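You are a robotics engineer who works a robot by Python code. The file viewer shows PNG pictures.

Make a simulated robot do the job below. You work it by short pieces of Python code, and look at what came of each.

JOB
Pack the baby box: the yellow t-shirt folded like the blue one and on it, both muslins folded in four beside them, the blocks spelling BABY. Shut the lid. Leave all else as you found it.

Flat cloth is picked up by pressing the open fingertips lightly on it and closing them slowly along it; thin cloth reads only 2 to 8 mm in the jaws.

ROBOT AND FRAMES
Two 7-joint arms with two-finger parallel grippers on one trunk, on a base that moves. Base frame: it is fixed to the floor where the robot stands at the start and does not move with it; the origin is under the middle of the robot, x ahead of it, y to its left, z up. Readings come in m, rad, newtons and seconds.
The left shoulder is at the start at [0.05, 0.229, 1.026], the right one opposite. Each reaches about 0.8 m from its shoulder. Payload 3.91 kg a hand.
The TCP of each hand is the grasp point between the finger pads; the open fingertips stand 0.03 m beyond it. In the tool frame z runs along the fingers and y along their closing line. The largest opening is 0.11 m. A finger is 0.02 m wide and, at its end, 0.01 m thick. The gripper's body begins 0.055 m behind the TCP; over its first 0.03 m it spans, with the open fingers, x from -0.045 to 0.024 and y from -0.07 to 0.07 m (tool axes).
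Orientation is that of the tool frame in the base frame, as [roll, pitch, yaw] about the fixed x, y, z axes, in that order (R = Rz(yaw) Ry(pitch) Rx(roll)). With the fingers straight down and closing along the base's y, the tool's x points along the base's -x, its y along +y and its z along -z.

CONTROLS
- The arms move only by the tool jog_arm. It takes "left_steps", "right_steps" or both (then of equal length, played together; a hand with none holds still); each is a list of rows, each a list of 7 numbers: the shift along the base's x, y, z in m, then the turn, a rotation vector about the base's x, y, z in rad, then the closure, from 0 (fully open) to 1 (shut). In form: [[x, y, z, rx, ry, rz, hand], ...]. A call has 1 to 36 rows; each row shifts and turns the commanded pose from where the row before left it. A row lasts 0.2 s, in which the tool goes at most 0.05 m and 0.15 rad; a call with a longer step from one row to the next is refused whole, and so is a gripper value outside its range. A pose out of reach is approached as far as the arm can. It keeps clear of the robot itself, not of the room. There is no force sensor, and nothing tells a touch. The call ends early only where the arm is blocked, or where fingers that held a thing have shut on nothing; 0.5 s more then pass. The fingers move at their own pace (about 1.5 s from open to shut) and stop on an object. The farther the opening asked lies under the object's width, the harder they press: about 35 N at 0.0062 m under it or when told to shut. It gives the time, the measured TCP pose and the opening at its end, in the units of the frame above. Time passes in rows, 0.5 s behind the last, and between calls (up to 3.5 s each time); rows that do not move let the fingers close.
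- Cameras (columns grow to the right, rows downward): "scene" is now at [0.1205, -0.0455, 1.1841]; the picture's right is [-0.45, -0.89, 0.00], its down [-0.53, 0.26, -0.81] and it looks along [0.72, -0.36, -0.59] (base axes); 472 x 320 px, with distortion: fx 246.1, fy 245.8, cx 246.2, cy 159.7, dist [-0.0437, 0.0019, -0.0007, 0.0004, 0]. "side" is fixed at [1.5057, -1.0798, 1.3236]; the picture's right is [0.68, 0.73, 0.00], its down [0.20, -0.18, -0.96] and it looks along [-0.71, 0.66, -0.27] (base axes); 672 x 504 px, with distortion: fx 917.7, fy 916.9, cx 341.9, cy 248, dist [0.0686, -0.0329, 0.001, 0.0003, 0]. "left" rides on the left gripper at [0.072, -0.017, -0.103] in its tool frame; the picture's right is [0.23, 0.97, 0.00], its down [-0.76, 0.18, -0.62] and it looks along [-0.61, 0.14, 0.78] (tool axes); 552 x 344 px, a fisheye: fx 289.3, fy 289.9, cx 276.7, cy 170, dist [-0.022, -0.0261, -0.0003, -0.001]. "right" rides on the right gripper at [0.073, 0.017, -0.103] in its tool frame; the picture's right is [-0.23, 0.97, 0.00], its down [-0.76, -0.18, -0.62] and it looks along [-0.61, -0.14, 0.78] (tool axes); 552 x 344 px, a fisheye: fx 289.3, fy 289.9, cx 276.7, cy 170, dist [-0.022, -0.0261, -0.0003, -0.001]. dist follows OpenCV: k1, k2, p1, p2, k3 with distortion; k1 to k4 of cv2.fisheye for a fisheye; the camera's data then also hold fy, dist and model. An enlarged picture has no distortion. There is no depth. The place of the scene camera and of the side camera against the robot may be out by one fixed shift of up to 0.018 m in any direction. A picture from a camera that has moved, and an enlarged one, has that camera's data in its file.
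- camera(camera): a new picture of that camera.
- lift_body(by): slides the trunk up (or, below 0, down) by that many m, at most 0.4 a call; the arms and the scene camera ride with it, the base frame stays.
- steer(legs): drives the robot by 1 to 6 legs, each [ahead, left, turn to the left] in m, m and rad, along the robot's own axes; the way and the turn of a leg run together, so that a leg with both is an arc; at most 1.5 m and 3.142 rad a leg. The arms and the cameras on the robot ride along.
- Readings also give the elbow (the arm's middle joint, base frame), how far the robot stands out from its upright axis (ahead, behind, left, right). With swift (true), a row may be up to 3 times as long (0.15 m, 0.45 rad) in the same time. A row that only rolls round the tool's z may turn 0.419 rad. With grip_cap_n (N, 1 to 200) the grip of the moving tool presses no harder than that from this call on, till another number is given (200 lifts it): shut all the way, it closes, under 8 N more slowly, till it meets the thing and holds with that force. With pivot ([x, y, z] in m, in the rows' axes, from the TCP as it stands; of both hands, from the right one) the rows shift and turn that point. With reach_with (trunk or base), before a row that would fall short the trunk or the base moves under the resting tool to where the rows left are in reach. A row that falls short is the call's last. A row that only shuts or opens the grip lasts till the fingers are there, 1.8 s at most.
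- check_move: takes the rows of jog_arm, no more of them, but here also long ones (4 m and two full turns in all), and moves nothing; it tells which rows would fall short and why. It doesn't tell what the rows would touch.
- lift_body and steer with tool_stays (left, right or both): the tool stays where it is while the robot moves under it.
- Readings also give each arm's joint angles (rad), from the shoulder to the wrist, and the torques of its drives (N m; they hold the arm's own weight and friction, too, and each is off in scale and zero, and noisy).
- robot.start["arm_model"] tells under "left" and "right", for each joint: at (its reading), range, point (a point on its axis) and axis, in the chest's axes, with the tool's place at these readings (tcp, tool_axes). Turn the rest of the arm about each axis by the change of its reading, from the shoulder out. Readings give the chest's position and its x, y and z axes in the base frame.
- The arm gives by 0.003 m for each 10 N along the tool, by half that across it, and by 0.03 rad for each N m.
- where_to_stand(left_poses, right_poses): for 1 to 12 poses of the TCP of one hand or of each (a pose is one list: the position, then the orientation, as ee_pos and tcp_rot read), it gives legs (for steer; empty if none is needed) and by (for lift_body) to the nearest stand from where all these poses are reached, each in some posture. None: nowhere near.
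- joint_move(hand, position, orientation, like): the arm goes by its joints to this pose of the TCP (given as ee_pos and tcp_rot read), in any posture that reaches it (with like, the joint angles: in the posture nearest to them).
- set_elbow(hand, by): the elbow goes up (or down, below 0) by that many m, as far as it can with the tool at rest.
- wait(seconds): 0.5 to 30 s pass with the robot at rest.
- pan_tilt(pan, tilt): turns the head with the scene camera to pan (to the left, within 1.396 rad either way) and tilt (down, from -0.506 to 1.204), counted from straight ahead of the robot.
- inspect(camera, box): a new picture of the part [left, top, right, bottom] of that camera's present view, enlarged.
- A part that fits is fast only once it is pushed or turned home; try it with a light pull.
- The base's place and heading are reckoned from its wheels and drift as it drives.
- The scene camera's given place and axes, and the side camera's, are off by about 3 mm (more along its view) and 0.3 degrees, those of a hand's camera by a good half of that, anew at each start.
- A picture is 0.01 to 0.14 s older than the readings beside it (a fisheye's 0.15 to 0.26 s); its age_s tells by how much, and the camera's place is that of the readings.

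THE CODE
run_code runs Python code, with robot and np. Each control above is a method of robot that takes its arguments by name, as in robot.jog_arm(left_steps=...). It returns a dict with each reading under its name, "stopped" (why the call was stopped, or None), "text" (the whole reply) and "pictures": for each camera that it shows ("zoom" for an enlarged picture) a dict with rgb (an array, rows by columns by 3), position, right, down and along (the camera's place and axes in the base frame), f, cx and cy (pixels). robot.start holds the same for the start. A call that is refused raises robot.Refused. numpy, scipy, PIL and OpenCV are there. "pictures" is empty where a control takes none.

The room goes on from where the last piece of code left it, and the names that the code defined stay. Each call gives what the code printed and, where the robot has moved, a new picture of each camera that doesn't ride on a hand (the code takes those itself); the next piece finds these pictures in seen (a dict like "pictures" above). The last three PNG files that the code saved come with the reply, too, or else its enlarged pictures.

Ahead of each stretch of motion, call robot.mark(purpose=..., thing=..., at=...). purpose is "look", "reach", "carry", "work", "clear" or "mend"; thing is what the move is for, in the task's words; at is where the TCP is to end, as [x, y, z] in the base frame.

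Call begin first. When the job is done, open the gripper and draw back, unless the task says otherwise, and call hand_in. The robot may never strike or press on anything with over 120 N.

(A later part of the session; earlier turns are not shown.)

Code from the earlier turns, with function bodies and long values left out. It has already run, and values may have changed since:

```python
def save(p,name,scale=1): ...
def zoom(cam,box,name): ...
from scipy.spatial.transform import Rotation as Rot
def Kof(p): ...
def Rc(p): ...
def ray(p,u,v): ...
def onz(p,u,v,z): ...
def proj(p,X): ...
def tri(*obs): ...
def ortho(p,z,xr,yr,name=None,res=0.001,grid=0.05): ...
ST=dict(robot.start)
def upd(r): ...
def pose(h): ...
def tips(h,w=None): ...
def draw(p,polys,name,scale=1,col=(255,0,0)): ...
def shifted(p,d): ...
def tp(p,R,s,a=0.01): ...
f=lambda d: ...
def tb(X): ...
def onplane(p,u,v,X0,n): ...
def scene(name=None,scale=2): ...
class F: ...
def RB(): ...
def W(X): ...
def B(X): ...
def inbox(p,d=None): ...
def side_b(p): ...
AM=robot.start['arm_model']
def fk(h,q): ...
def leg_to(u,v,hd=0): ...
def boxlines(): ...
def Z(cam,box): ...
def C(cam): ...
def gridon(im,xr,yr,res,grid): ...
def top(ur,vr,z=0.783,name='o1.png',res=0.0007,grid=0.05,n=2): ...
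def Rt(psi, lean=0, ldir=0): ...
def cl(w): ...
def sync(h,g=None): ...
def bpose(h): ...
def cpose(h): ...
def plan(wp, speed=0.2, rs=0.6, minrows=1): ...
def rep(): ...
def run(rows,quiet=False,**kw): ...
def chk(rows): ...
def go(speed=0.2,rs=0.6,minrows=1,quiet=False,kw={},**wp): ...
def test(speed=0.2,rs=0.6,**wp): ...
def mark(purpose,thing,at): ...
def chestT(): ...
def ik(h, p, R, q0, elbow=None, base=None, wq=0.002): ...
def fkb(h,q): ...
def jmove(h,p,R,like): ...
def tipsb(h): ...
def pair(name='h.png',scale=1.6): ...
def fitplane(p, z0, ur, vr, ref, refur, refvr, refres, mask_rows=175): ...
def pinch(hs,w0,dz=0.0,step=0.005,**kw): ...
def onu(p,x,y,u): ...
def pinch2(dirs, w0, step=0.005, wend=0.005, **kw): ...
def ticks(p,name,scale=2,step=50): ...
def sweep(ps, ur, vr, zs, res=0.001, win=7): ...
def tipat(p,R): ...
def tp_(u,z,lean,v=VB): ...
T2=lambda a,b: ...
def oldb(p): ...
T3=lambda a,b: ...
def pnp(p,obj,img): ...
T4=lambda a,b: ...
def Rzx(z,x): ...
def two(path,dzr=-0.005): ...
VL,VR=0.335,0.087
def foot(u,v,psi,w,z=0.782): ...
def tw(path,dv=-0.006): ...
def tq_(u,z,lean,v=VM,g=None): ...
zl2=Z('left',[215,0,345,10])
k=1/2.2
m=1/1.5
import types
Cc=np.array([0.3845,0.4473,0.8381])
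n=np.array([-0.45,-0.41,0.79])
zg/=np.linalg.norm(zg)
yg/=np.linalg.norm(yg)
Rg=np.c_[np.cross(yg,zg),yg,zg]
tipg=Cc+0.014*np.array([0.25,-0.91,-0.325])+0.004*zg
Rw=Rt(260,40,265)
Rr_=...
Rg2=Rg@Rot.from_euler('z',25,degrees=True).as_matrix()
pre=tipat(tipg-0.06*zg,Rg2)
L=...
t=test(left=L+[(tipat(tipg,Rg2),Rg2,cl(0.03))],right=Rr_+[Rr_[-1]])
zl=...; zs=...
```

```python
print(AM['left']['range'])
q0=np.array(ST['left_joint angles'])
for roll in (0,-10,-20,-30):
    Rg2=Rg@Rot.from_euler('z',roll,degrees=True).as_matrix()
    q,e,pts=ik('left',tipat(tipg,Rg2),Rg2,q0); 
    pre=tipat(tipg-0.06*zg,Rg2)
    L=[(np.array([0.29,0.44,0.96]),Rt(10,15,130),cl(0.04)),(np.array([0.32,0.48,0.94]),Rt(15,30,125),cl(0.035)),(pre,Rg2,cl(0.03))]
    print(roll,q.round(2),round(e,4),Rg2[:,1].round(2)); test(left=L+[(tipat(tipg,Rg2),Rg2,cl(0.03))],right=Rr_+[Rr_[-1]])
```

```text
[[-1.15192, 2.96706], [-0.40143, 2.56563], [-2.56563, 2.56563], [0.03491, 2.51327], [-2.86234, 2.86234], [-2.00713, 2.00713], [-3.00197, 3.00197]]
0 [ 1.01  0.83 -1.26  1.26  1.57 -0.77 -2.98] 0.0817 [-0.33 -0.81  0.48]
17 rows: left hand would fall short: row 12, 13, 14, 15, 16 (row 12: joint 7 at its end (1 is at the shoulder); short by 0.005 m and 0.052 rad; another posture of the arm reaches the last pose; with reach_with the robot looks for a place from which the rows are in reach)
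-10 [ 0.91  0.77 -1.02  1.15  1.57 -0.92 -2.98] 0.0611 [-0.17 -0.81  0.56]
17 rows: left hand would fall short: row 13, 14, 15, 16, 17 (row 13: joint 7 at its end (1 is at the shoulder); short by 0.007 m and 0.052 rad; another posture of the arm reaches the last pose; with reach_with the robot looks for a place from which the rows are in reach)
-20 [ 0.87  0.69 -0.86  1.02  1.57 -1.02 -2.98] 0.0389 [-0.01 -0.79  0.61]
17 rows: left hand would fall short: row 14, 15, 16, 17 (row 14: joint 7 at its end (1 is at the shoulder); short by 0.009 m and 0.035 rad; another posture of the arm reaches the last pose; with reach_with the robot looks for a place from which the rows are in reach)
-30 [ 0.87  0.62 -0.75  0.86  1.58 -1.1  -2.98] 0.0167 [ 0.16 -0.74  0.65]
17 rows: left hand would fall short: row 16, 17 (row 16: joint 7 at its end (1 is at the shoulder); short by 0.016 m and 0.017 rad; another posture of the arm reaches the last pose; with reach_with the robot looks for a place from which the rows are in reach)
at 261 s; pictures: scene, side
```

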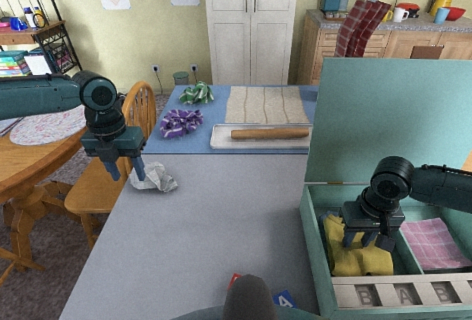

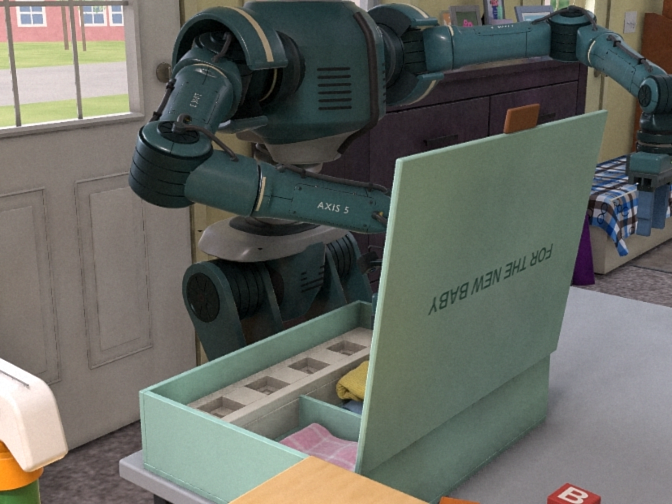

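```python
Rg2=Rg@Rot.from_euler('z',190,degrees=True).as_matrix(); print(Rg2.round(2))
pre=tipat(tipg-0.06*zg,Rg2)
L=[(np.array([0.285,0.435,0.965]),Rt(55,12,130),cl(0.04)),(np.array([0.31,0.465,0.95]),Rt(112,27,125),cl(0.035)),(pre,Rg2,cl(0.03))]
t=test(left=L+[(tipat(tipg,Rg2),Rg2,cl(0.03))],right=Rr_+[Rr_[-1]],rs=0.72); 
if 'every row' in t:
    mark('reach','white muslin: free corner',tipat(tipg,Rg2))
    go(left=L,right=Rr_,speed=0.15,rs=0.72)
    hl=C('left'); save(hl,'l.png',1.8)
    zl=Z('left',[170,0,420,220]); save(zl,'l2.png',1.7)
    zs=Z('scene',[120,150,190,200]); save(zs,'s.png',2.2)
```

```text
[[-0.81  0.48  0.33]
 [ 0.23  0.78 -0.58]
 [-0.54 -0.4  -0.74]]
22 rows: every row is in reach
left at [0.3587 0.4864 0.8984] err mm [-1.   2.   0.8] rot 0.002 w 0.0291 elbow [0.015 0.592 1.148] q [ 1.32  0.83 -1.73  0.89  2.44 -0.92 -0.77] tq [12.96, 2.18, 5.52, -1.73, 0.42, 0.21, -0.2]
right at [0.1806 0.0699 1.0012] err mm [ 0.6 -0.1  1.2] rot 0.006 w 0.0394 elbow [ 0.005 -0.303  1.127] q [ 1.17  0.85 -1.28  1.96  1.64 -1.02 -0.42] tq [12.72, 1.88, 5.98, 2.67, 0.19, 0.43, 0.08]
at 266 s; pictures: scene, side, l.png, l2.png, s.png
```

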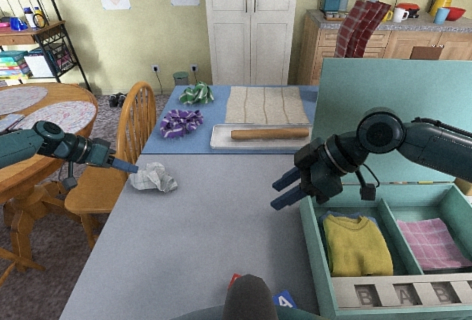

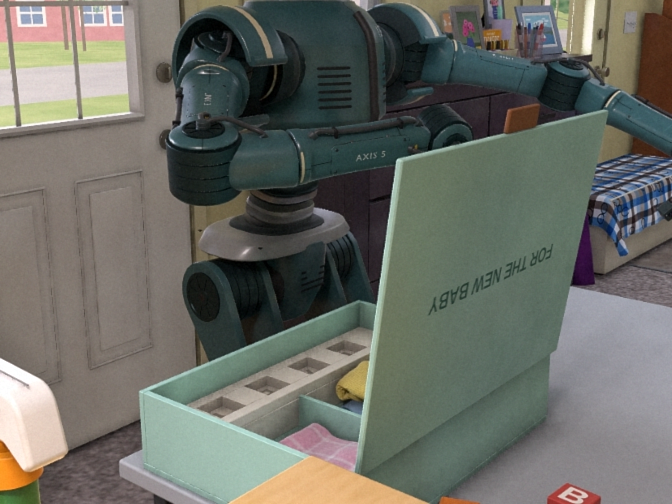

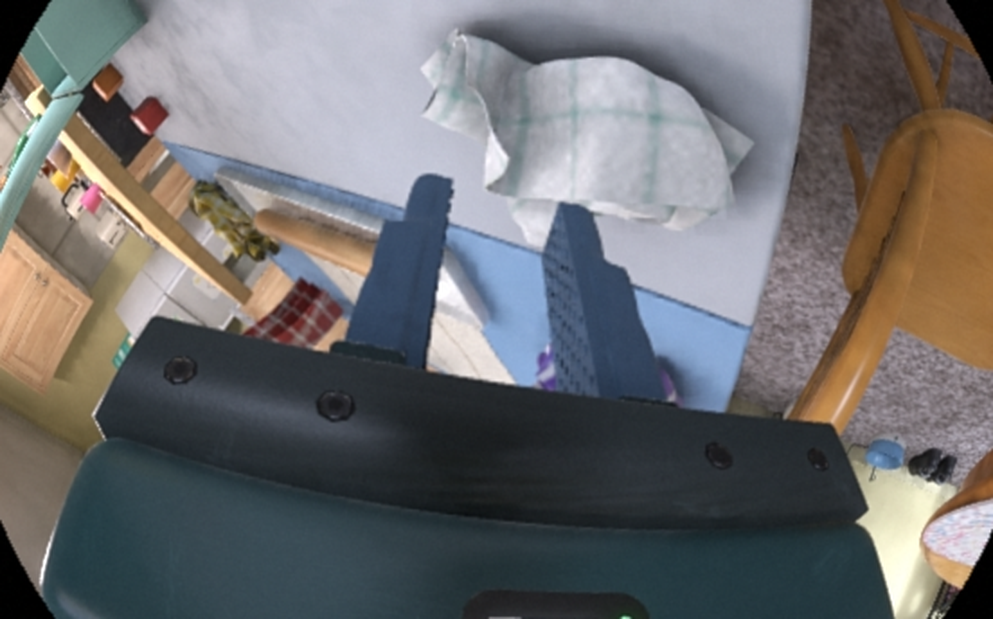

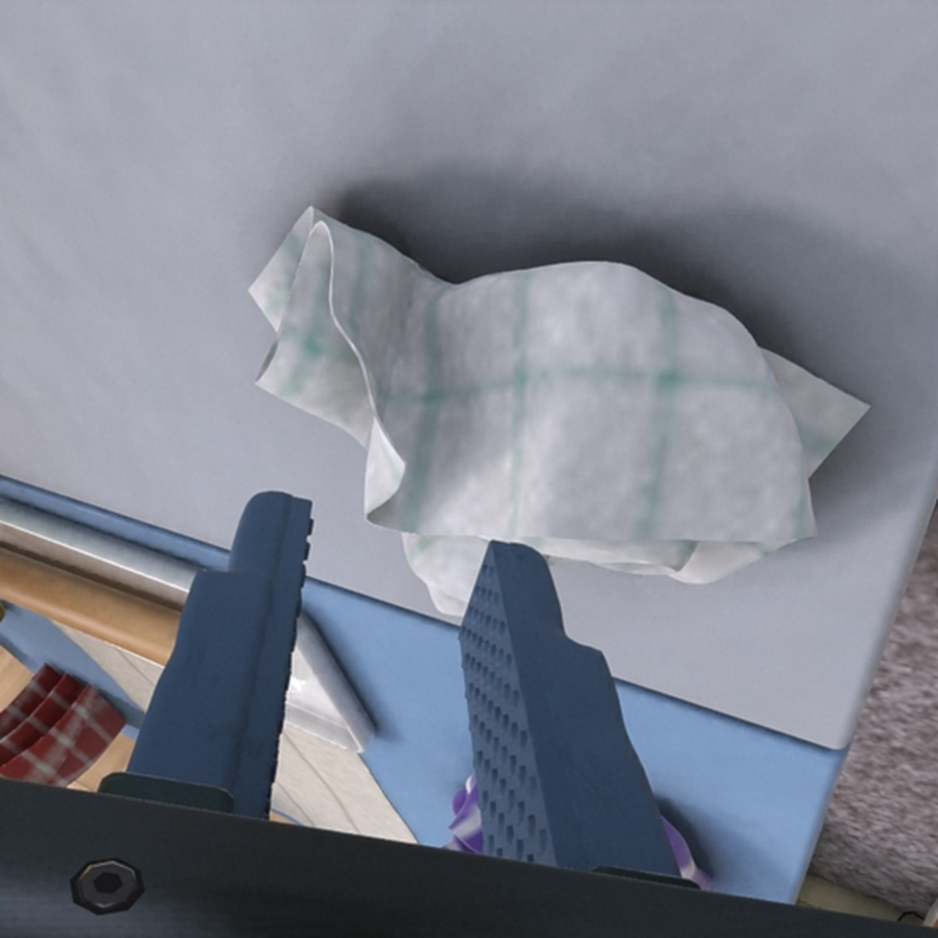

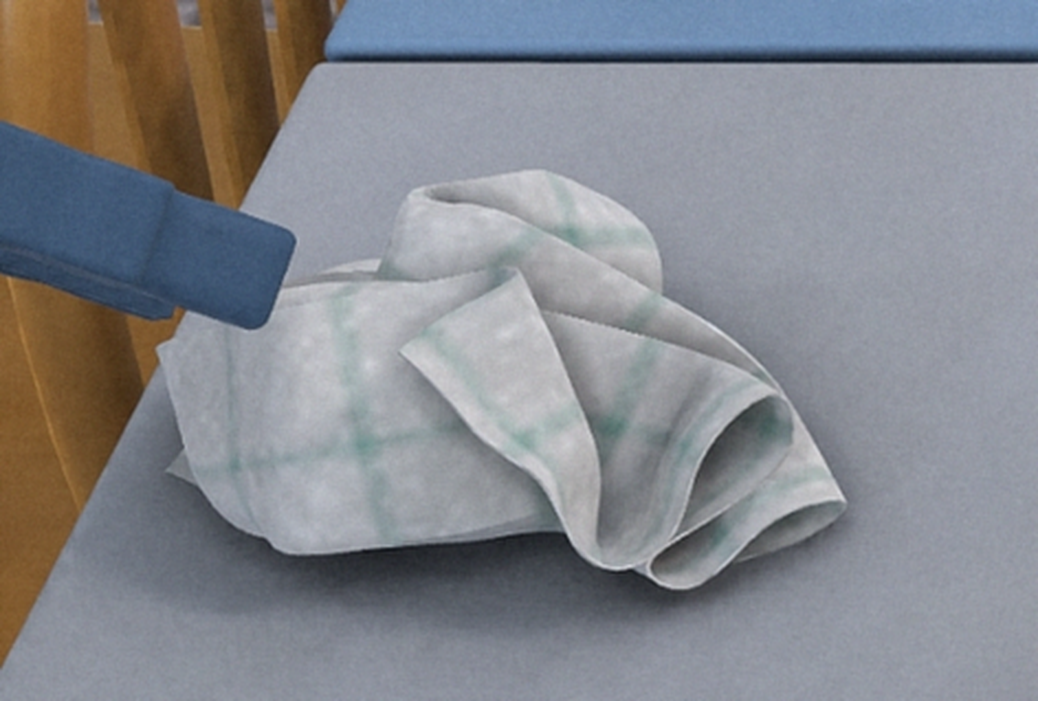

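```python
k=1/2.2; m=1/1.7
p,R=bpose('left')
pts={}
for nm,(a,b) in dict(C=((398,351),(405,465)),D=((516,268),(367,517)),E=((540,484),(350,345)),F=((615,569),(320,222))).items():
    X,e=tri((zs,a[0]*k,a[1]*k),(zl,b[0]*m,b[1]*m)); pts[nm]=X; print(nm,X,e,'tool',(R.T@(X-p)).round(4))
def fingers(tip,R,w):
    out=[]
    for s in(-1,1):
        P=[tip+R@np.array([x,s*(w/2+y),z]) for x,y,z in[(-.01,0,0),(.01,0,0),(.01,.01,0),(-.01,.01,0),(-.01,0,0),(-.01,0,-.03),(.01,0,-.03),(.01,0,0)]]; out.append(P)
    return out
draw(zl,fingers(tipg,Rg2,0.03),'l2.png',1.7); draw(zs,fingers(tipg,Rg2,0.03),'s.png',2.2)
```

```text
C [0.3819 0.4475 0.8403] [0.0004, 0.0004] tool [0.0035 0.0038 0.0735]
D [0.4054 0.4287 0.8407] [0.0009, 0.0009] tool [-0.02    0.0003  0.0919]
E [0.3716 0.4204 0.8146] [0.0035, 0.0035] tool [ 0.0196 -0.0121  0.1049]
F [0.3584 0.4048 0.797 ] [0.0002, 0.0002] tool [ 0.0362 -0.0236  0.1227]
at 266 s; pictures: l2.png, s.png
```

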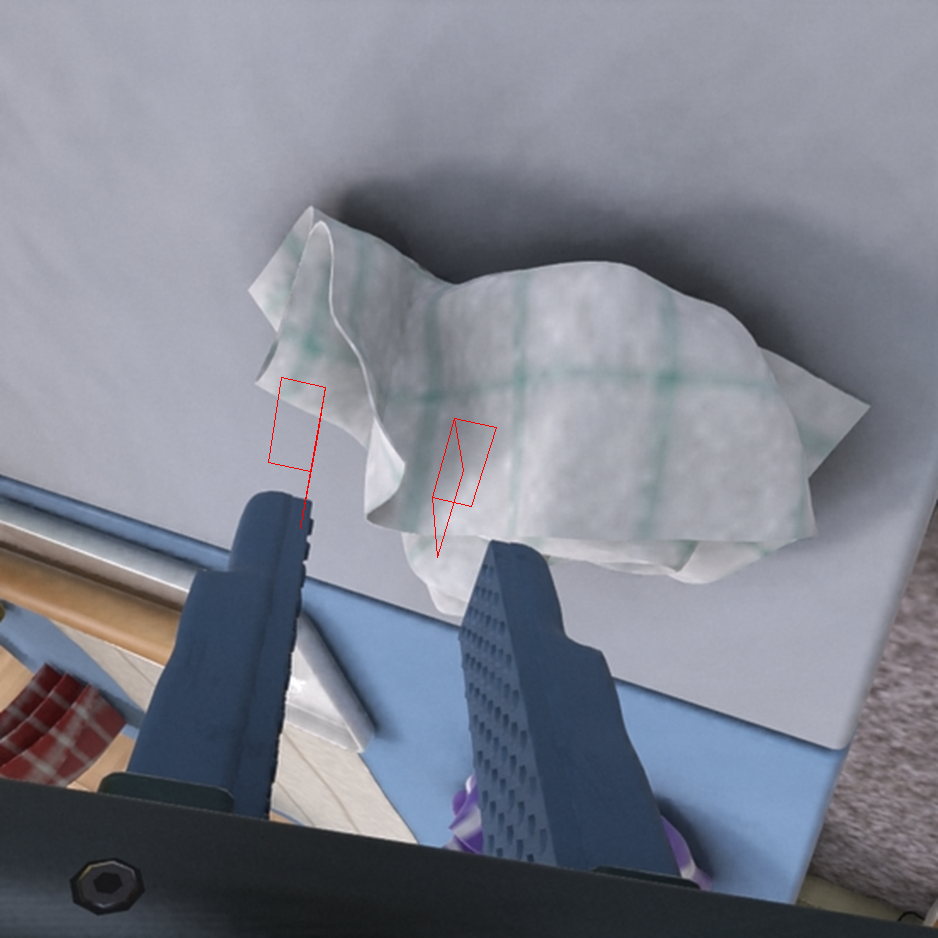

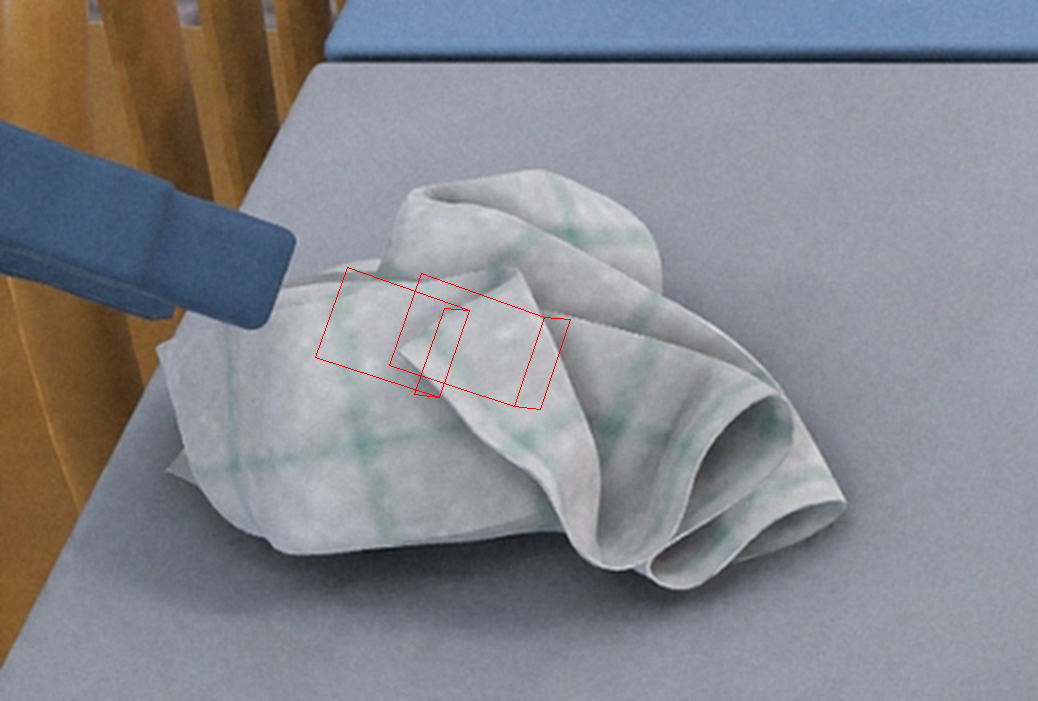

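```python
pc,Rc_=cpose('left')
tg=pc+Rc_@np.array([0.003,-0.001,0.063])
go(left=[(tg,None,cl(0.024))],speed=0.08,quiet=True)
a=Z('left',[170,0,420,220])
go(left=[(None,None,1.0)],minrows=2)
b=Z('left',[170,0,420,220])
save({'rgb':np.concatenate([a['rgb'],b['rgb']],1)},'l.png',1)
zs=Z('scene',[120,150,190,200]); save(zs,'s.png',2.2)
```

```text
left at [0.377  0.4493 0.8502] err mm [-0.5  1.5  0.7] rot 0.003 w 0.0018 elbow [0.04  0.551 1.115] q [ 1.21  0.66 -1.68  0.7   2.45 -0.89 -0.83] tq [13.21, 2.36, 4.83, -1.61, 0.36, 0.06, -0.17]
right at [0.1805 0.0701 1.0013] err mm [0.5 0.1 1.3] rot 0.002 w 0.0394 elbow [ 0.005 -0.303  1.127] q [ 1.17  0.85 -1.28  1.96  1.64 -1.02 -0.42] tq [12.28, 2.11, 5.75, 2.22, 0.32, 0.48, 0.09]
at 268 s; pictures: scene, side, l.png, s.png
```

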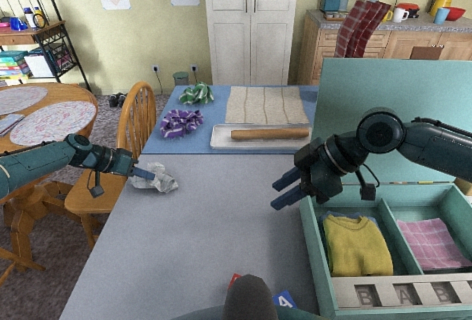

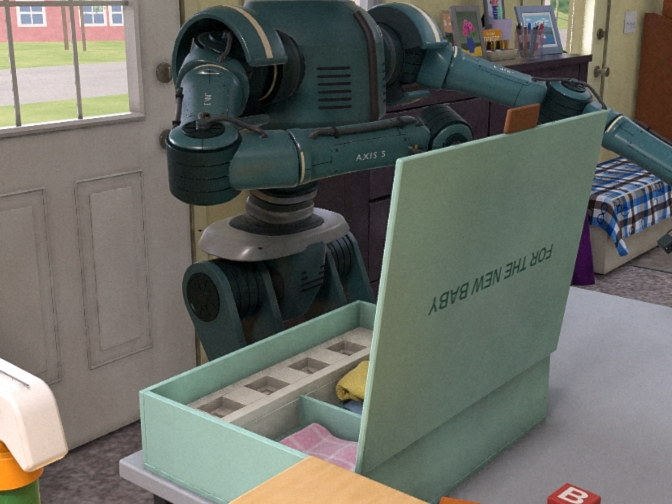

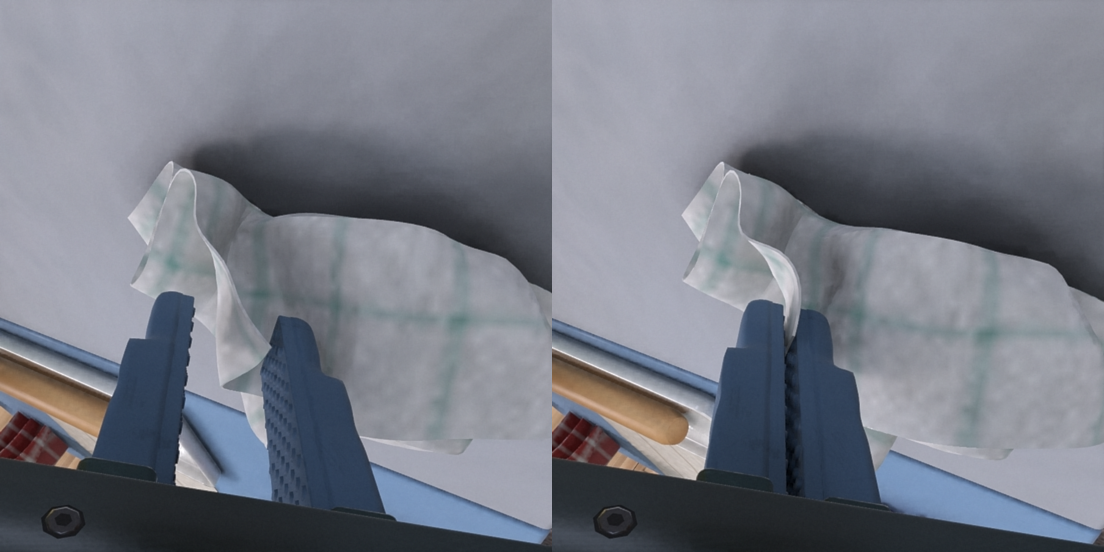

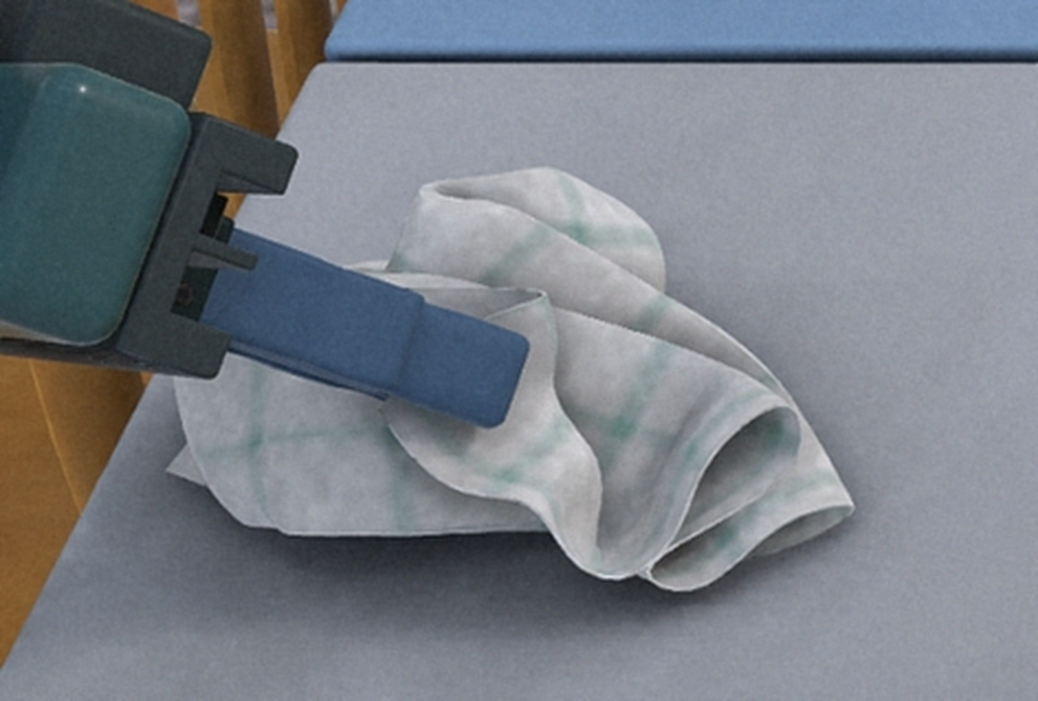

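```python
mark('carry','white muslin',(0.22,0.32,1.2))
L=[(np.array([0.37,0.445,0.93]),Rt(160,32,125),1),(np.array([0.33,0.42,1.06]),Rt(130,20,140),1),(np.array([0.27,0.37,1.17]),Rt(100,12,150),1),(np.array([0.22,0.32,1.205]),Rt(90,10,150),1)]
t=test(left=L,speed=[0.12,0.15,0.13,0.07])
if 'every row' in t:
    go(left=L,speed=[0.12,0.15,0.13,0.07])
    save(C('right'),'r.png',1.8); save(C('scene'),'s.png',2); save(Z('side',[540,100,672,340]),'sd.png',1.5)
```

```text
20 rows: every row is in reach
left at [0.2187 0.3216 1.2063] err mm [-1.3  1.6  1.3] rot 0.003 w 0.0016 elbow [-0.004  0.566  1.356] q [ 2.25  0.72 -1.88  1.7   2.01 -1.5  -0.65] tq [9.58, -2.2, 6.87, -4.56, -0.11, 0.09, -0.29]
right at [0.1804 0.0701 1.0013] err mm [0.4 0.1 1.3] rot 0.002 w 0.0394 elbow [ 0.005 -0.303  1.126] q [ 1.17  0.85 -1.28  1.96  1.64 -1.02 -0.42] tq [12.54, 2.39, 5.63, 2.58, 0.31, 0.49, 0.07]
at 273 s; pictures: scene, side, r.png, s.png, sd.png
```

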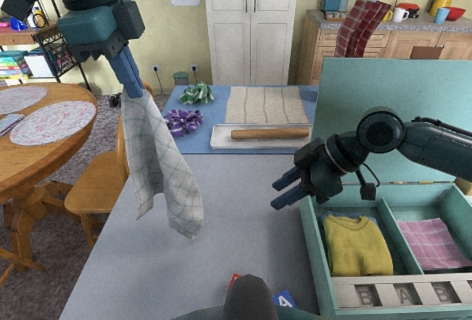

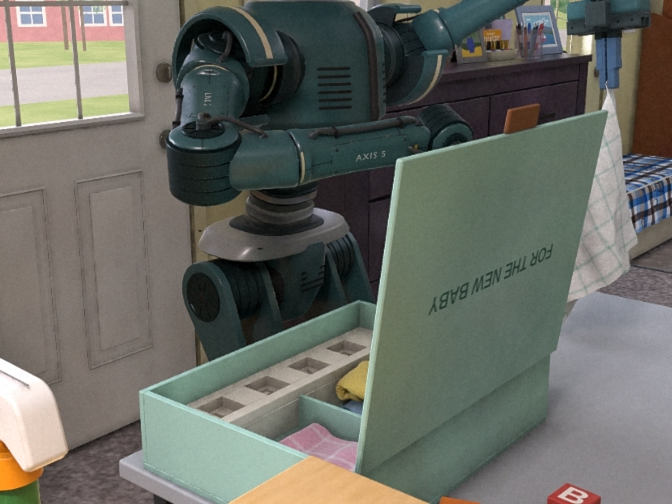

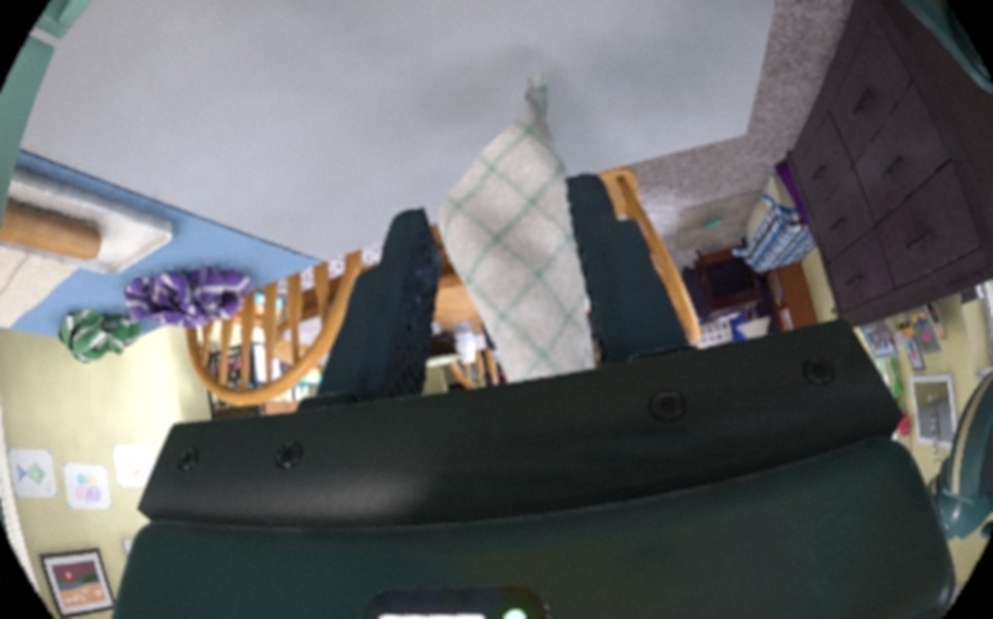

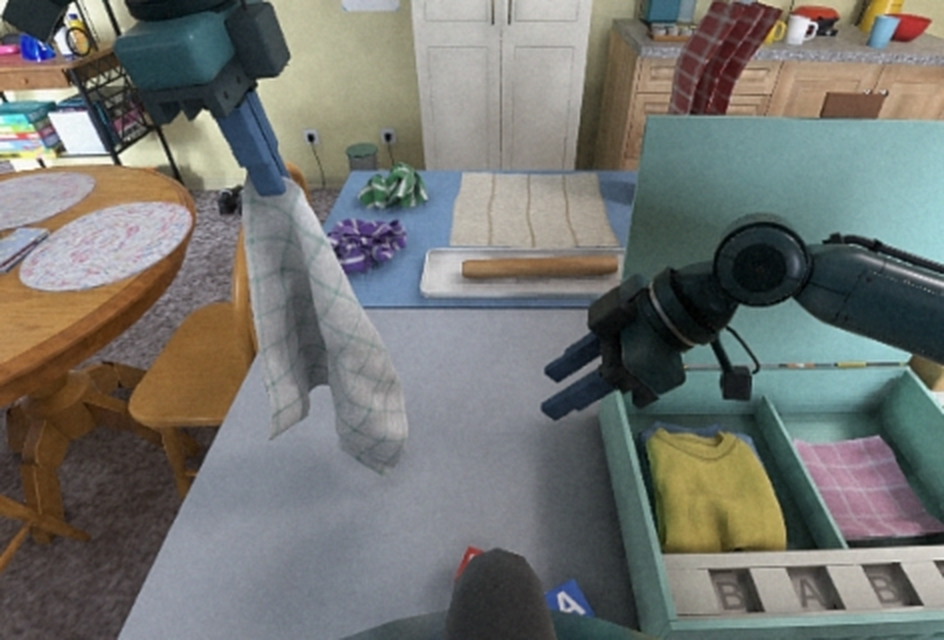

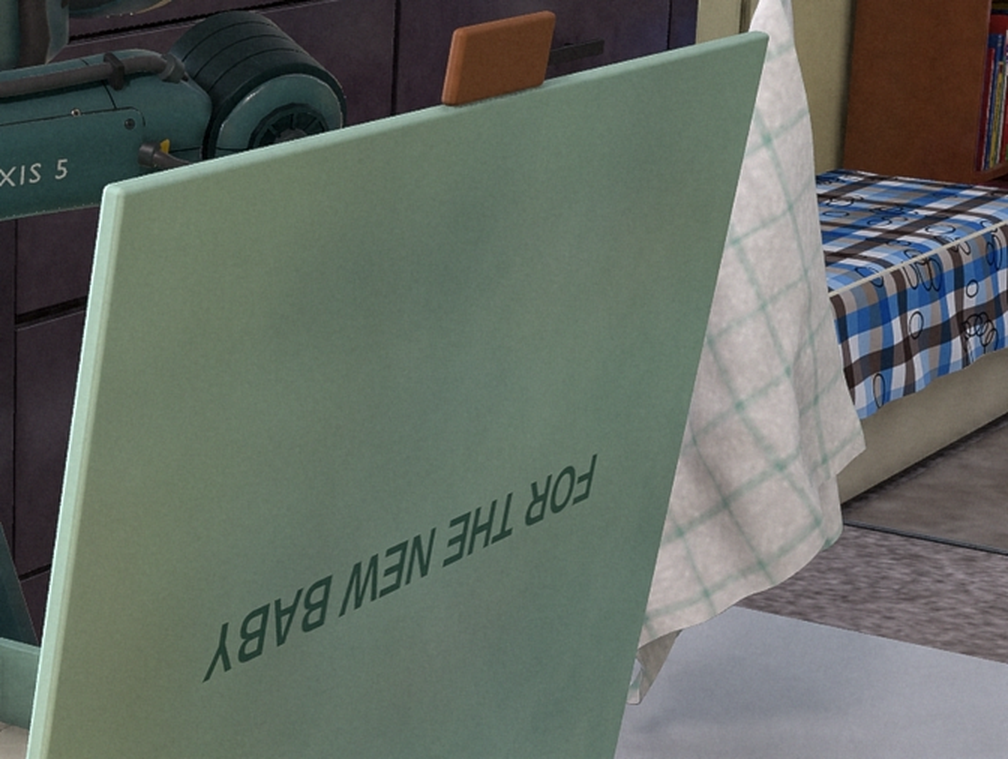

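```python
zs=Z('scene',[110,140,250,250]); save(zs,'s.png',2.2)
zr=Z('right',[200,20,380,220]); save(zr,'r.png',1.6)
zl=C('left'); save(zl,'l.png',1.8)
print(zs['rgb'].shape)
```

```text
(319, 472, 3)
at 278 s; pictures: s.png, r.png, l.png
```

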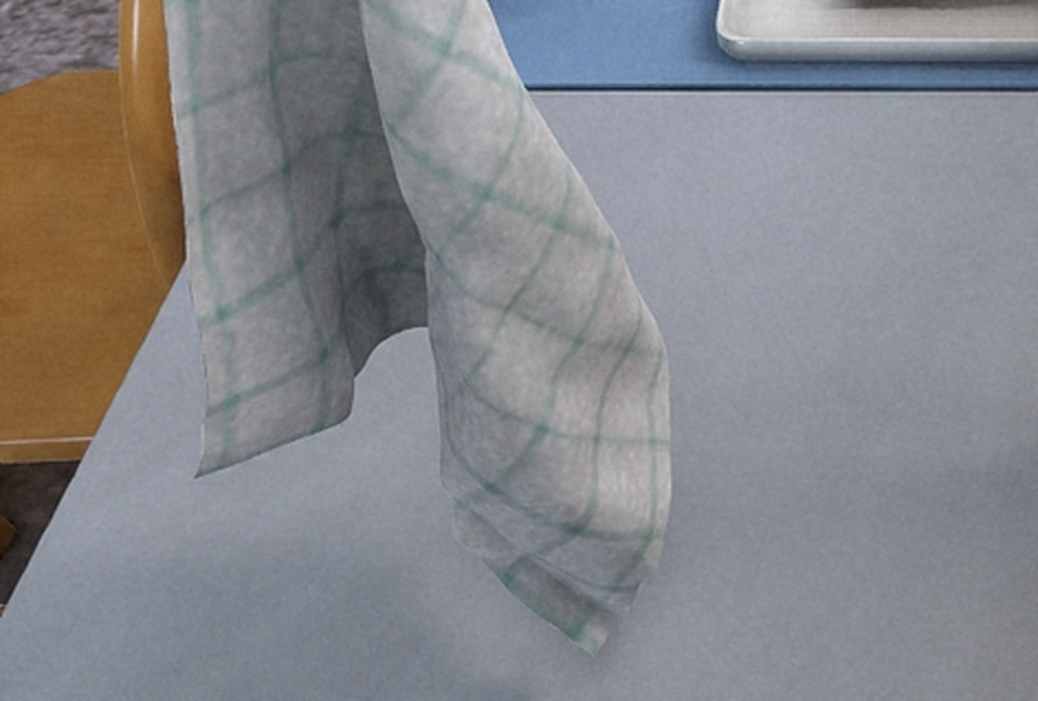

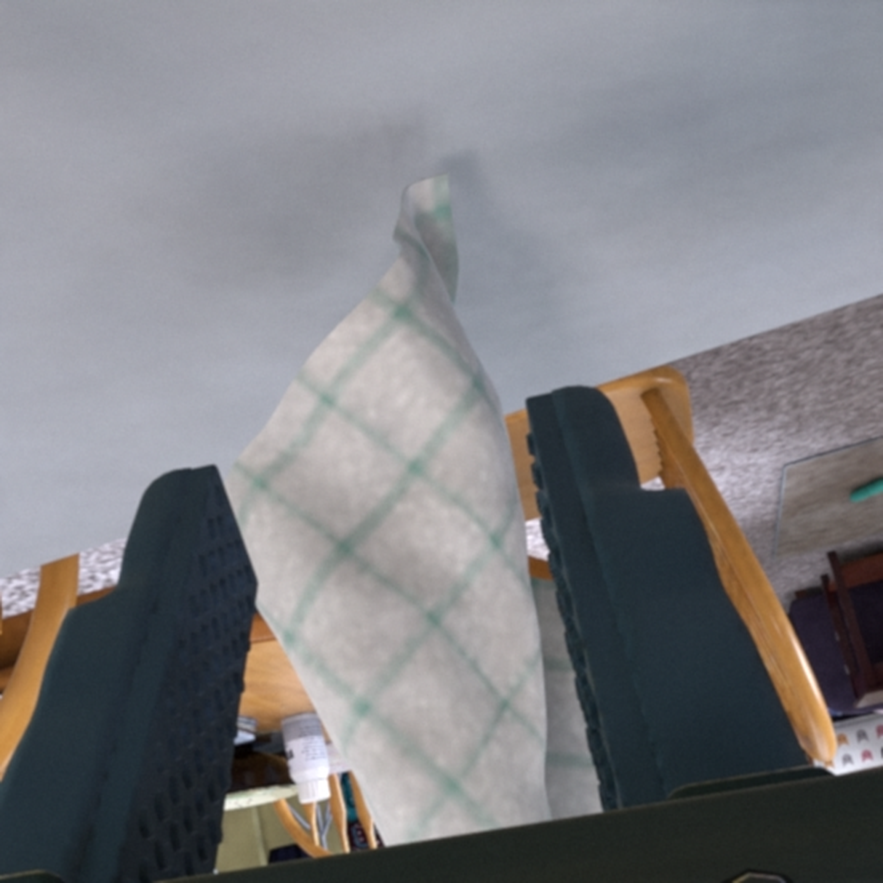

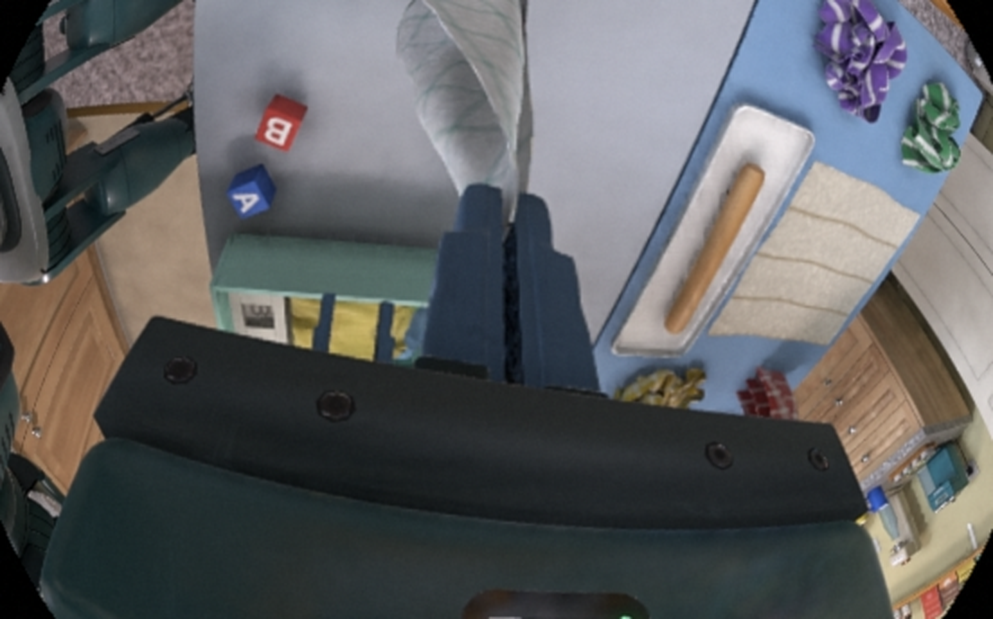

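```python
zl=Z('left',[130,0,420,10]); save(zl,'l.png',1.8)
zs2=Z('scene',[150,170,215,240]); save(zs2,'s.png',2.2)
zsd=Z('side',[545,170,672,330]); save(zsd,'sd.png',1.5)
```

```text
at 278 s; pictures: l.png, s.png, sd.png
```

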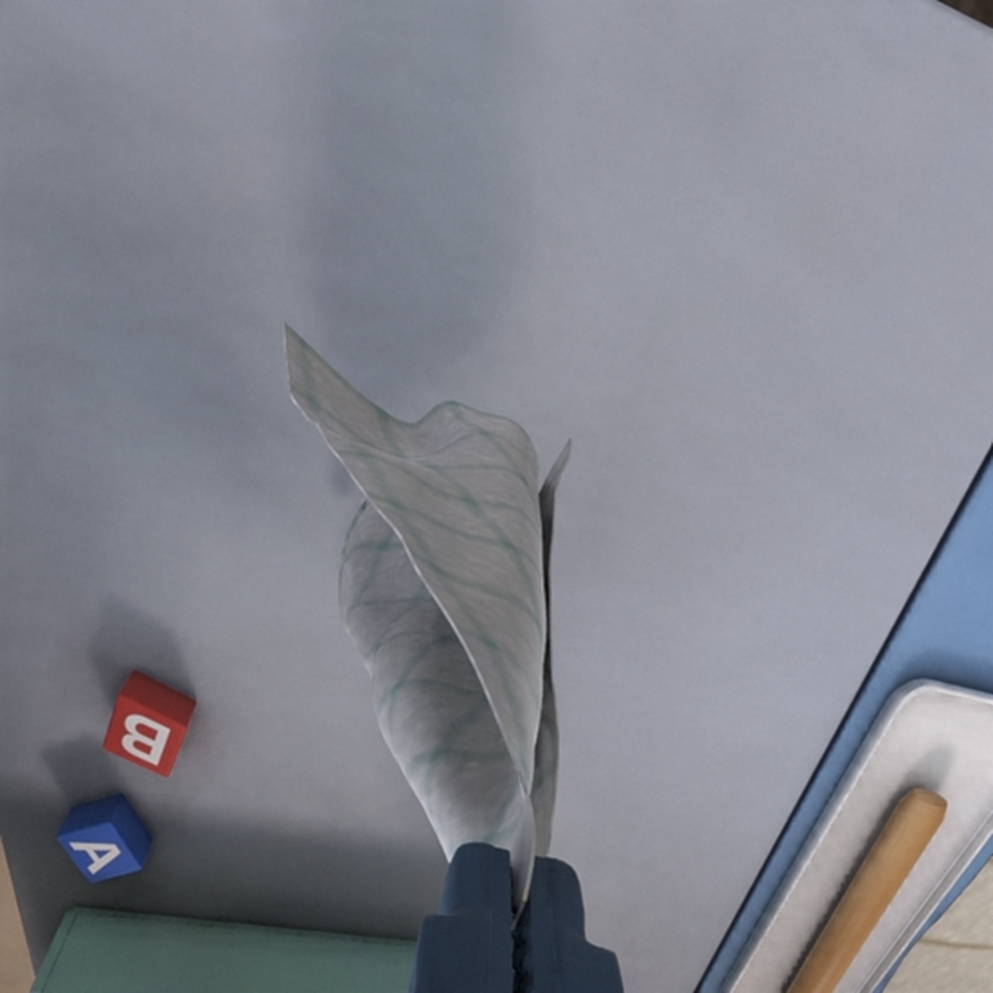

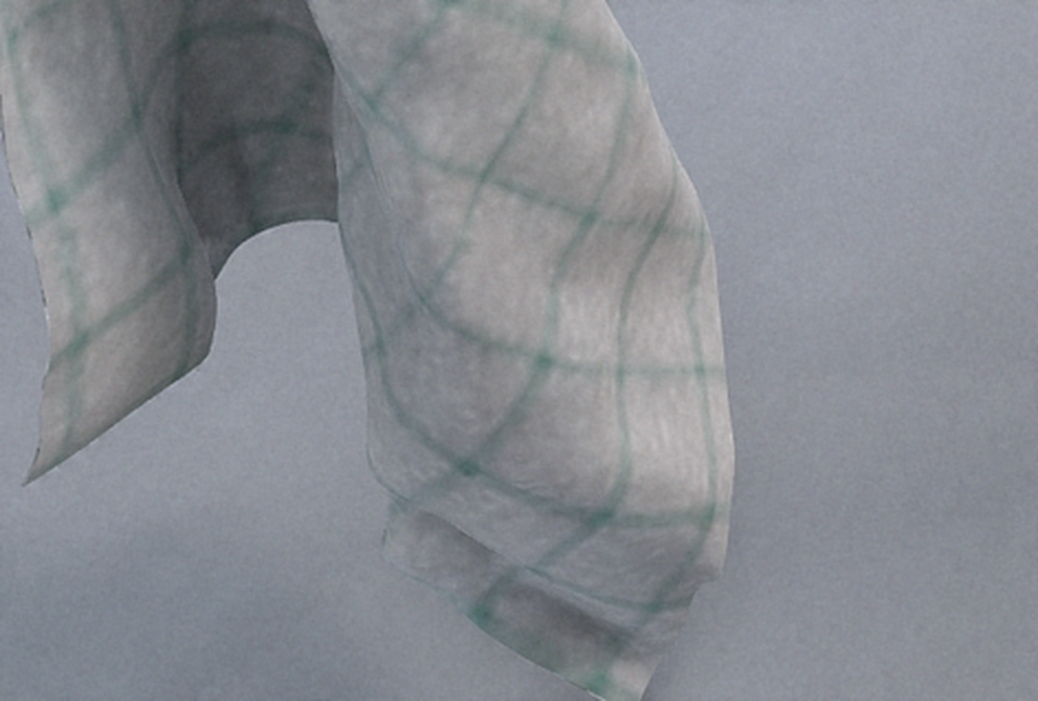

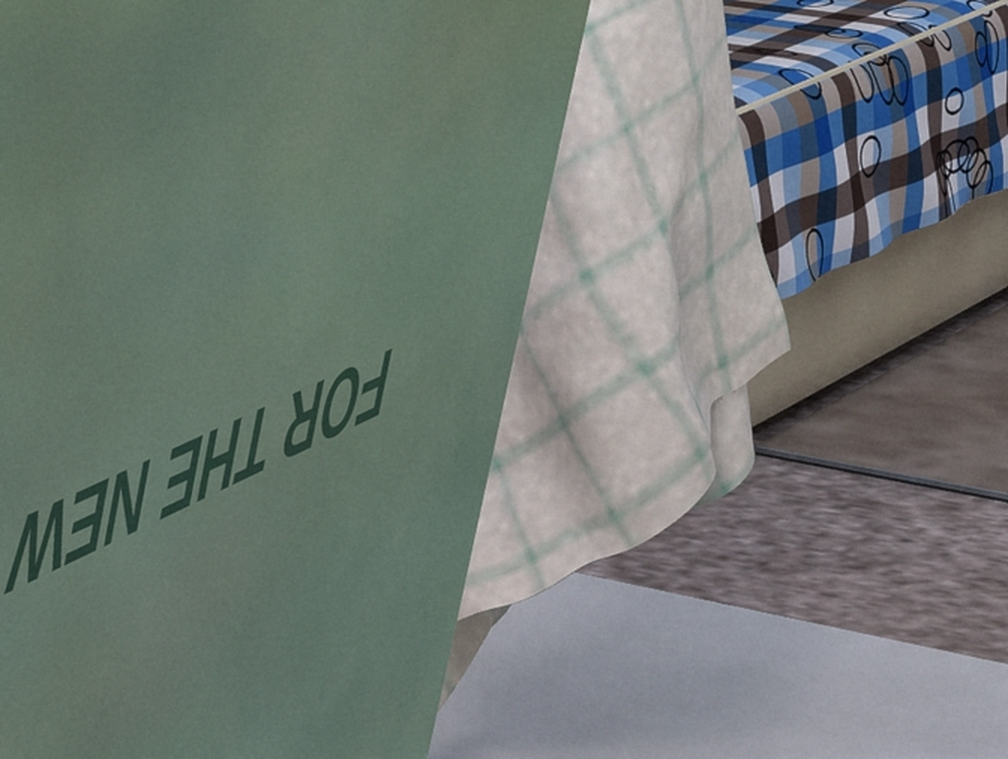

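```python
A_,e=tri((zl,286/1.8,324/1.8),(zs,197/2.2,477/2.2),(zs2,24/2.2,485/2.2)); print('A',A_,e)
B_,e=tri((zl,571/1.8,438/1.8),(zsd,790/1.5,348/1.5)); print('B',B_,e)
print('A bottom edge',tri((zl,415/1.8,422/1.8),(zs,350/2.2,418/2.2)))
print('A side',tri((zl,316/1.8,424/1.8),(zs,205/2.2,322/2.2)))
print('tip',tri((zr,447/1.6,174/1.6),(zs,597/2.2,657/2.2)))
p,R=bpose('left'); tp=p+0.03*R[:,2]; print(tp,np.linalg.norm(A_-tp),np.linalg.norm(B_-tp))
zg_=Z('scene',[110,70,170,120]); save(zg_,'s.png',2)
q0=np.array(ST['left_joint angles'])
for psi,pp,l in((230,(0.21,0.32,1.195),8),(270,(0.2,0.32,1.19),8),(270,(0.15,0.335,1.1),0),(270,(0.15,0.335,0.83),0),(270,(0.31,0.335,0.85),20)):
    q=q0.copy(); q[6]+=np.radians(psi-90); q,e,_=ik('left',pp,Rt(psi,l,180),q); print(psi,pp,q.round(2),round(e,4))
```

```text
A [0.1613 0.3827 0.9403] [0.0027, 0.0062, 0.0051]
B [0.2707 0.372  0.9357] [0.0006, 0.0006]
A bottom edge (array([0.2114, 0.3612, 0.9105]), [0.0006, 0.0006])
A side (array([0.1748, 0.367 , 1.0059]), [0.0035, 0.0035])
tip (array([0.1852, 0.2862, 0.7948]), [0.0012, 0.0012])
[0.22324728 0.31894641 1.17675621] 0.25261338756861884 0.2513454572367998
230 (0.21, 0.32, 1.195) [ 2.26  0.68 -1.91  1.73  1.99 -1.53  1.84] 0.0
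270 (0.2, 0.32, 1.19) [ 2.26  0.7  -1.91  1.78  1.98 -1.52  2.57] 0.0
270 (0.15, 0.335, 1.1) [ 2.16  0.82 -2.    2.01  1.94 -1.43  2.65] 0.0
270 (0.15, 0.335, 0.83) [ 1.57  0.69 -2.2   1.86  1.36 -0.97  2.81] 0.0
270 (0.31, 0.335, 0.85) [ 1.55  0.54 -2.14  1.47  1.24 -0.81  2.72] 0.0
at 278 s; pictures: s.png
```

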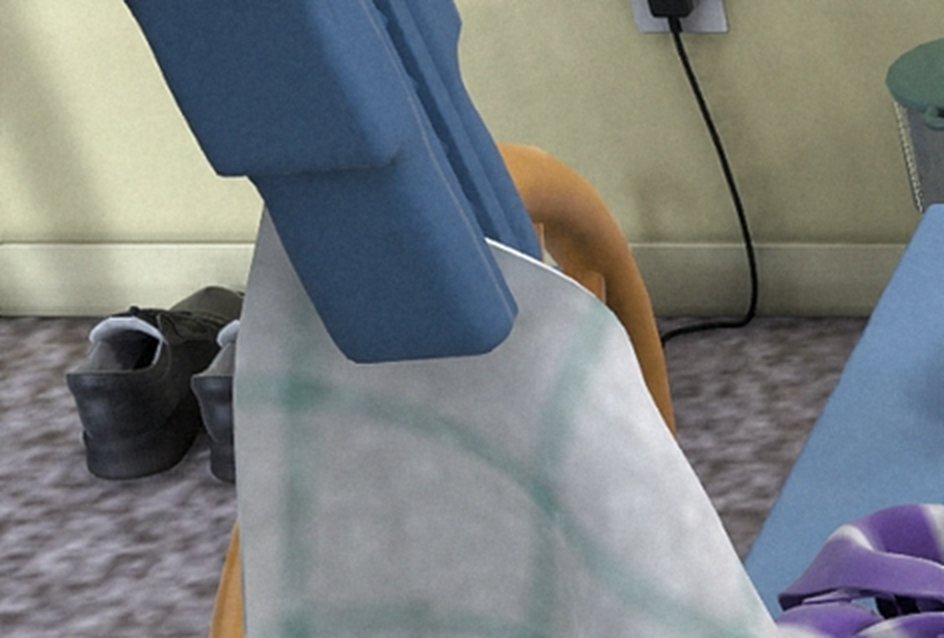

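```python
mark('carry','white muslin: turn next corner to the right hand',(0.16,0.30,1.18))
for pe in (-35,-28,-20,-10):
    L=[(np.array([0.20,0.315,1.207]),Rt(50,7,150),1),(np.array([0.17,0.305,1.207]),Rt(0,3,150),1),(np.array([0.16,0.30,1.203]),Rt(pe),1),(np.array([0.16,0.30,1.18]),Rt(pe),1)]
    t=test(left=L,speed=0.04,rs=0.55)
    if 'every row' in t: break
print(pe)
go(left=L,speed=0.04,rs=0.55)
zs=Z('scene',[110,150,270,280]); save(zs,'s.png',2.2)
zr=Z('right',[170,10,400,240]); save(zr,'r.png',1.6)
zl=Z('left',[130,0,420,10]); save(zl,'l.png',1.6)
```

```text
23 rows: every row is in reach
-35
left at [0.1594 0.3014 1.1812] err mm [-0.6  1.4  1.2] rot 0.002 w 0.0016 elbow [0.021 0.563 1.32 ] q [ 2.05  0.71 -1.63  1.84  1.99 -1.72 -2.61] tq [9.44, -0.93, 6.14, -3.26, -0.2, 0.1, -0.19]
right at [0.1805 0.0702 1.0015] err mm [0.5 0.2 1.5] rot 0.005 w 0.0394 elbow [ 0.006 -0.303  1.13 ] q [ 1.19  0.86 -1.3   1.96  1.65 -1.01 -0.42] tq [12.42, 2.03, 5.33, 1.91, 0.31, 0.5, 0.03]
at 284 s; pictures: scene, side, s.png, r.png, l.png
```

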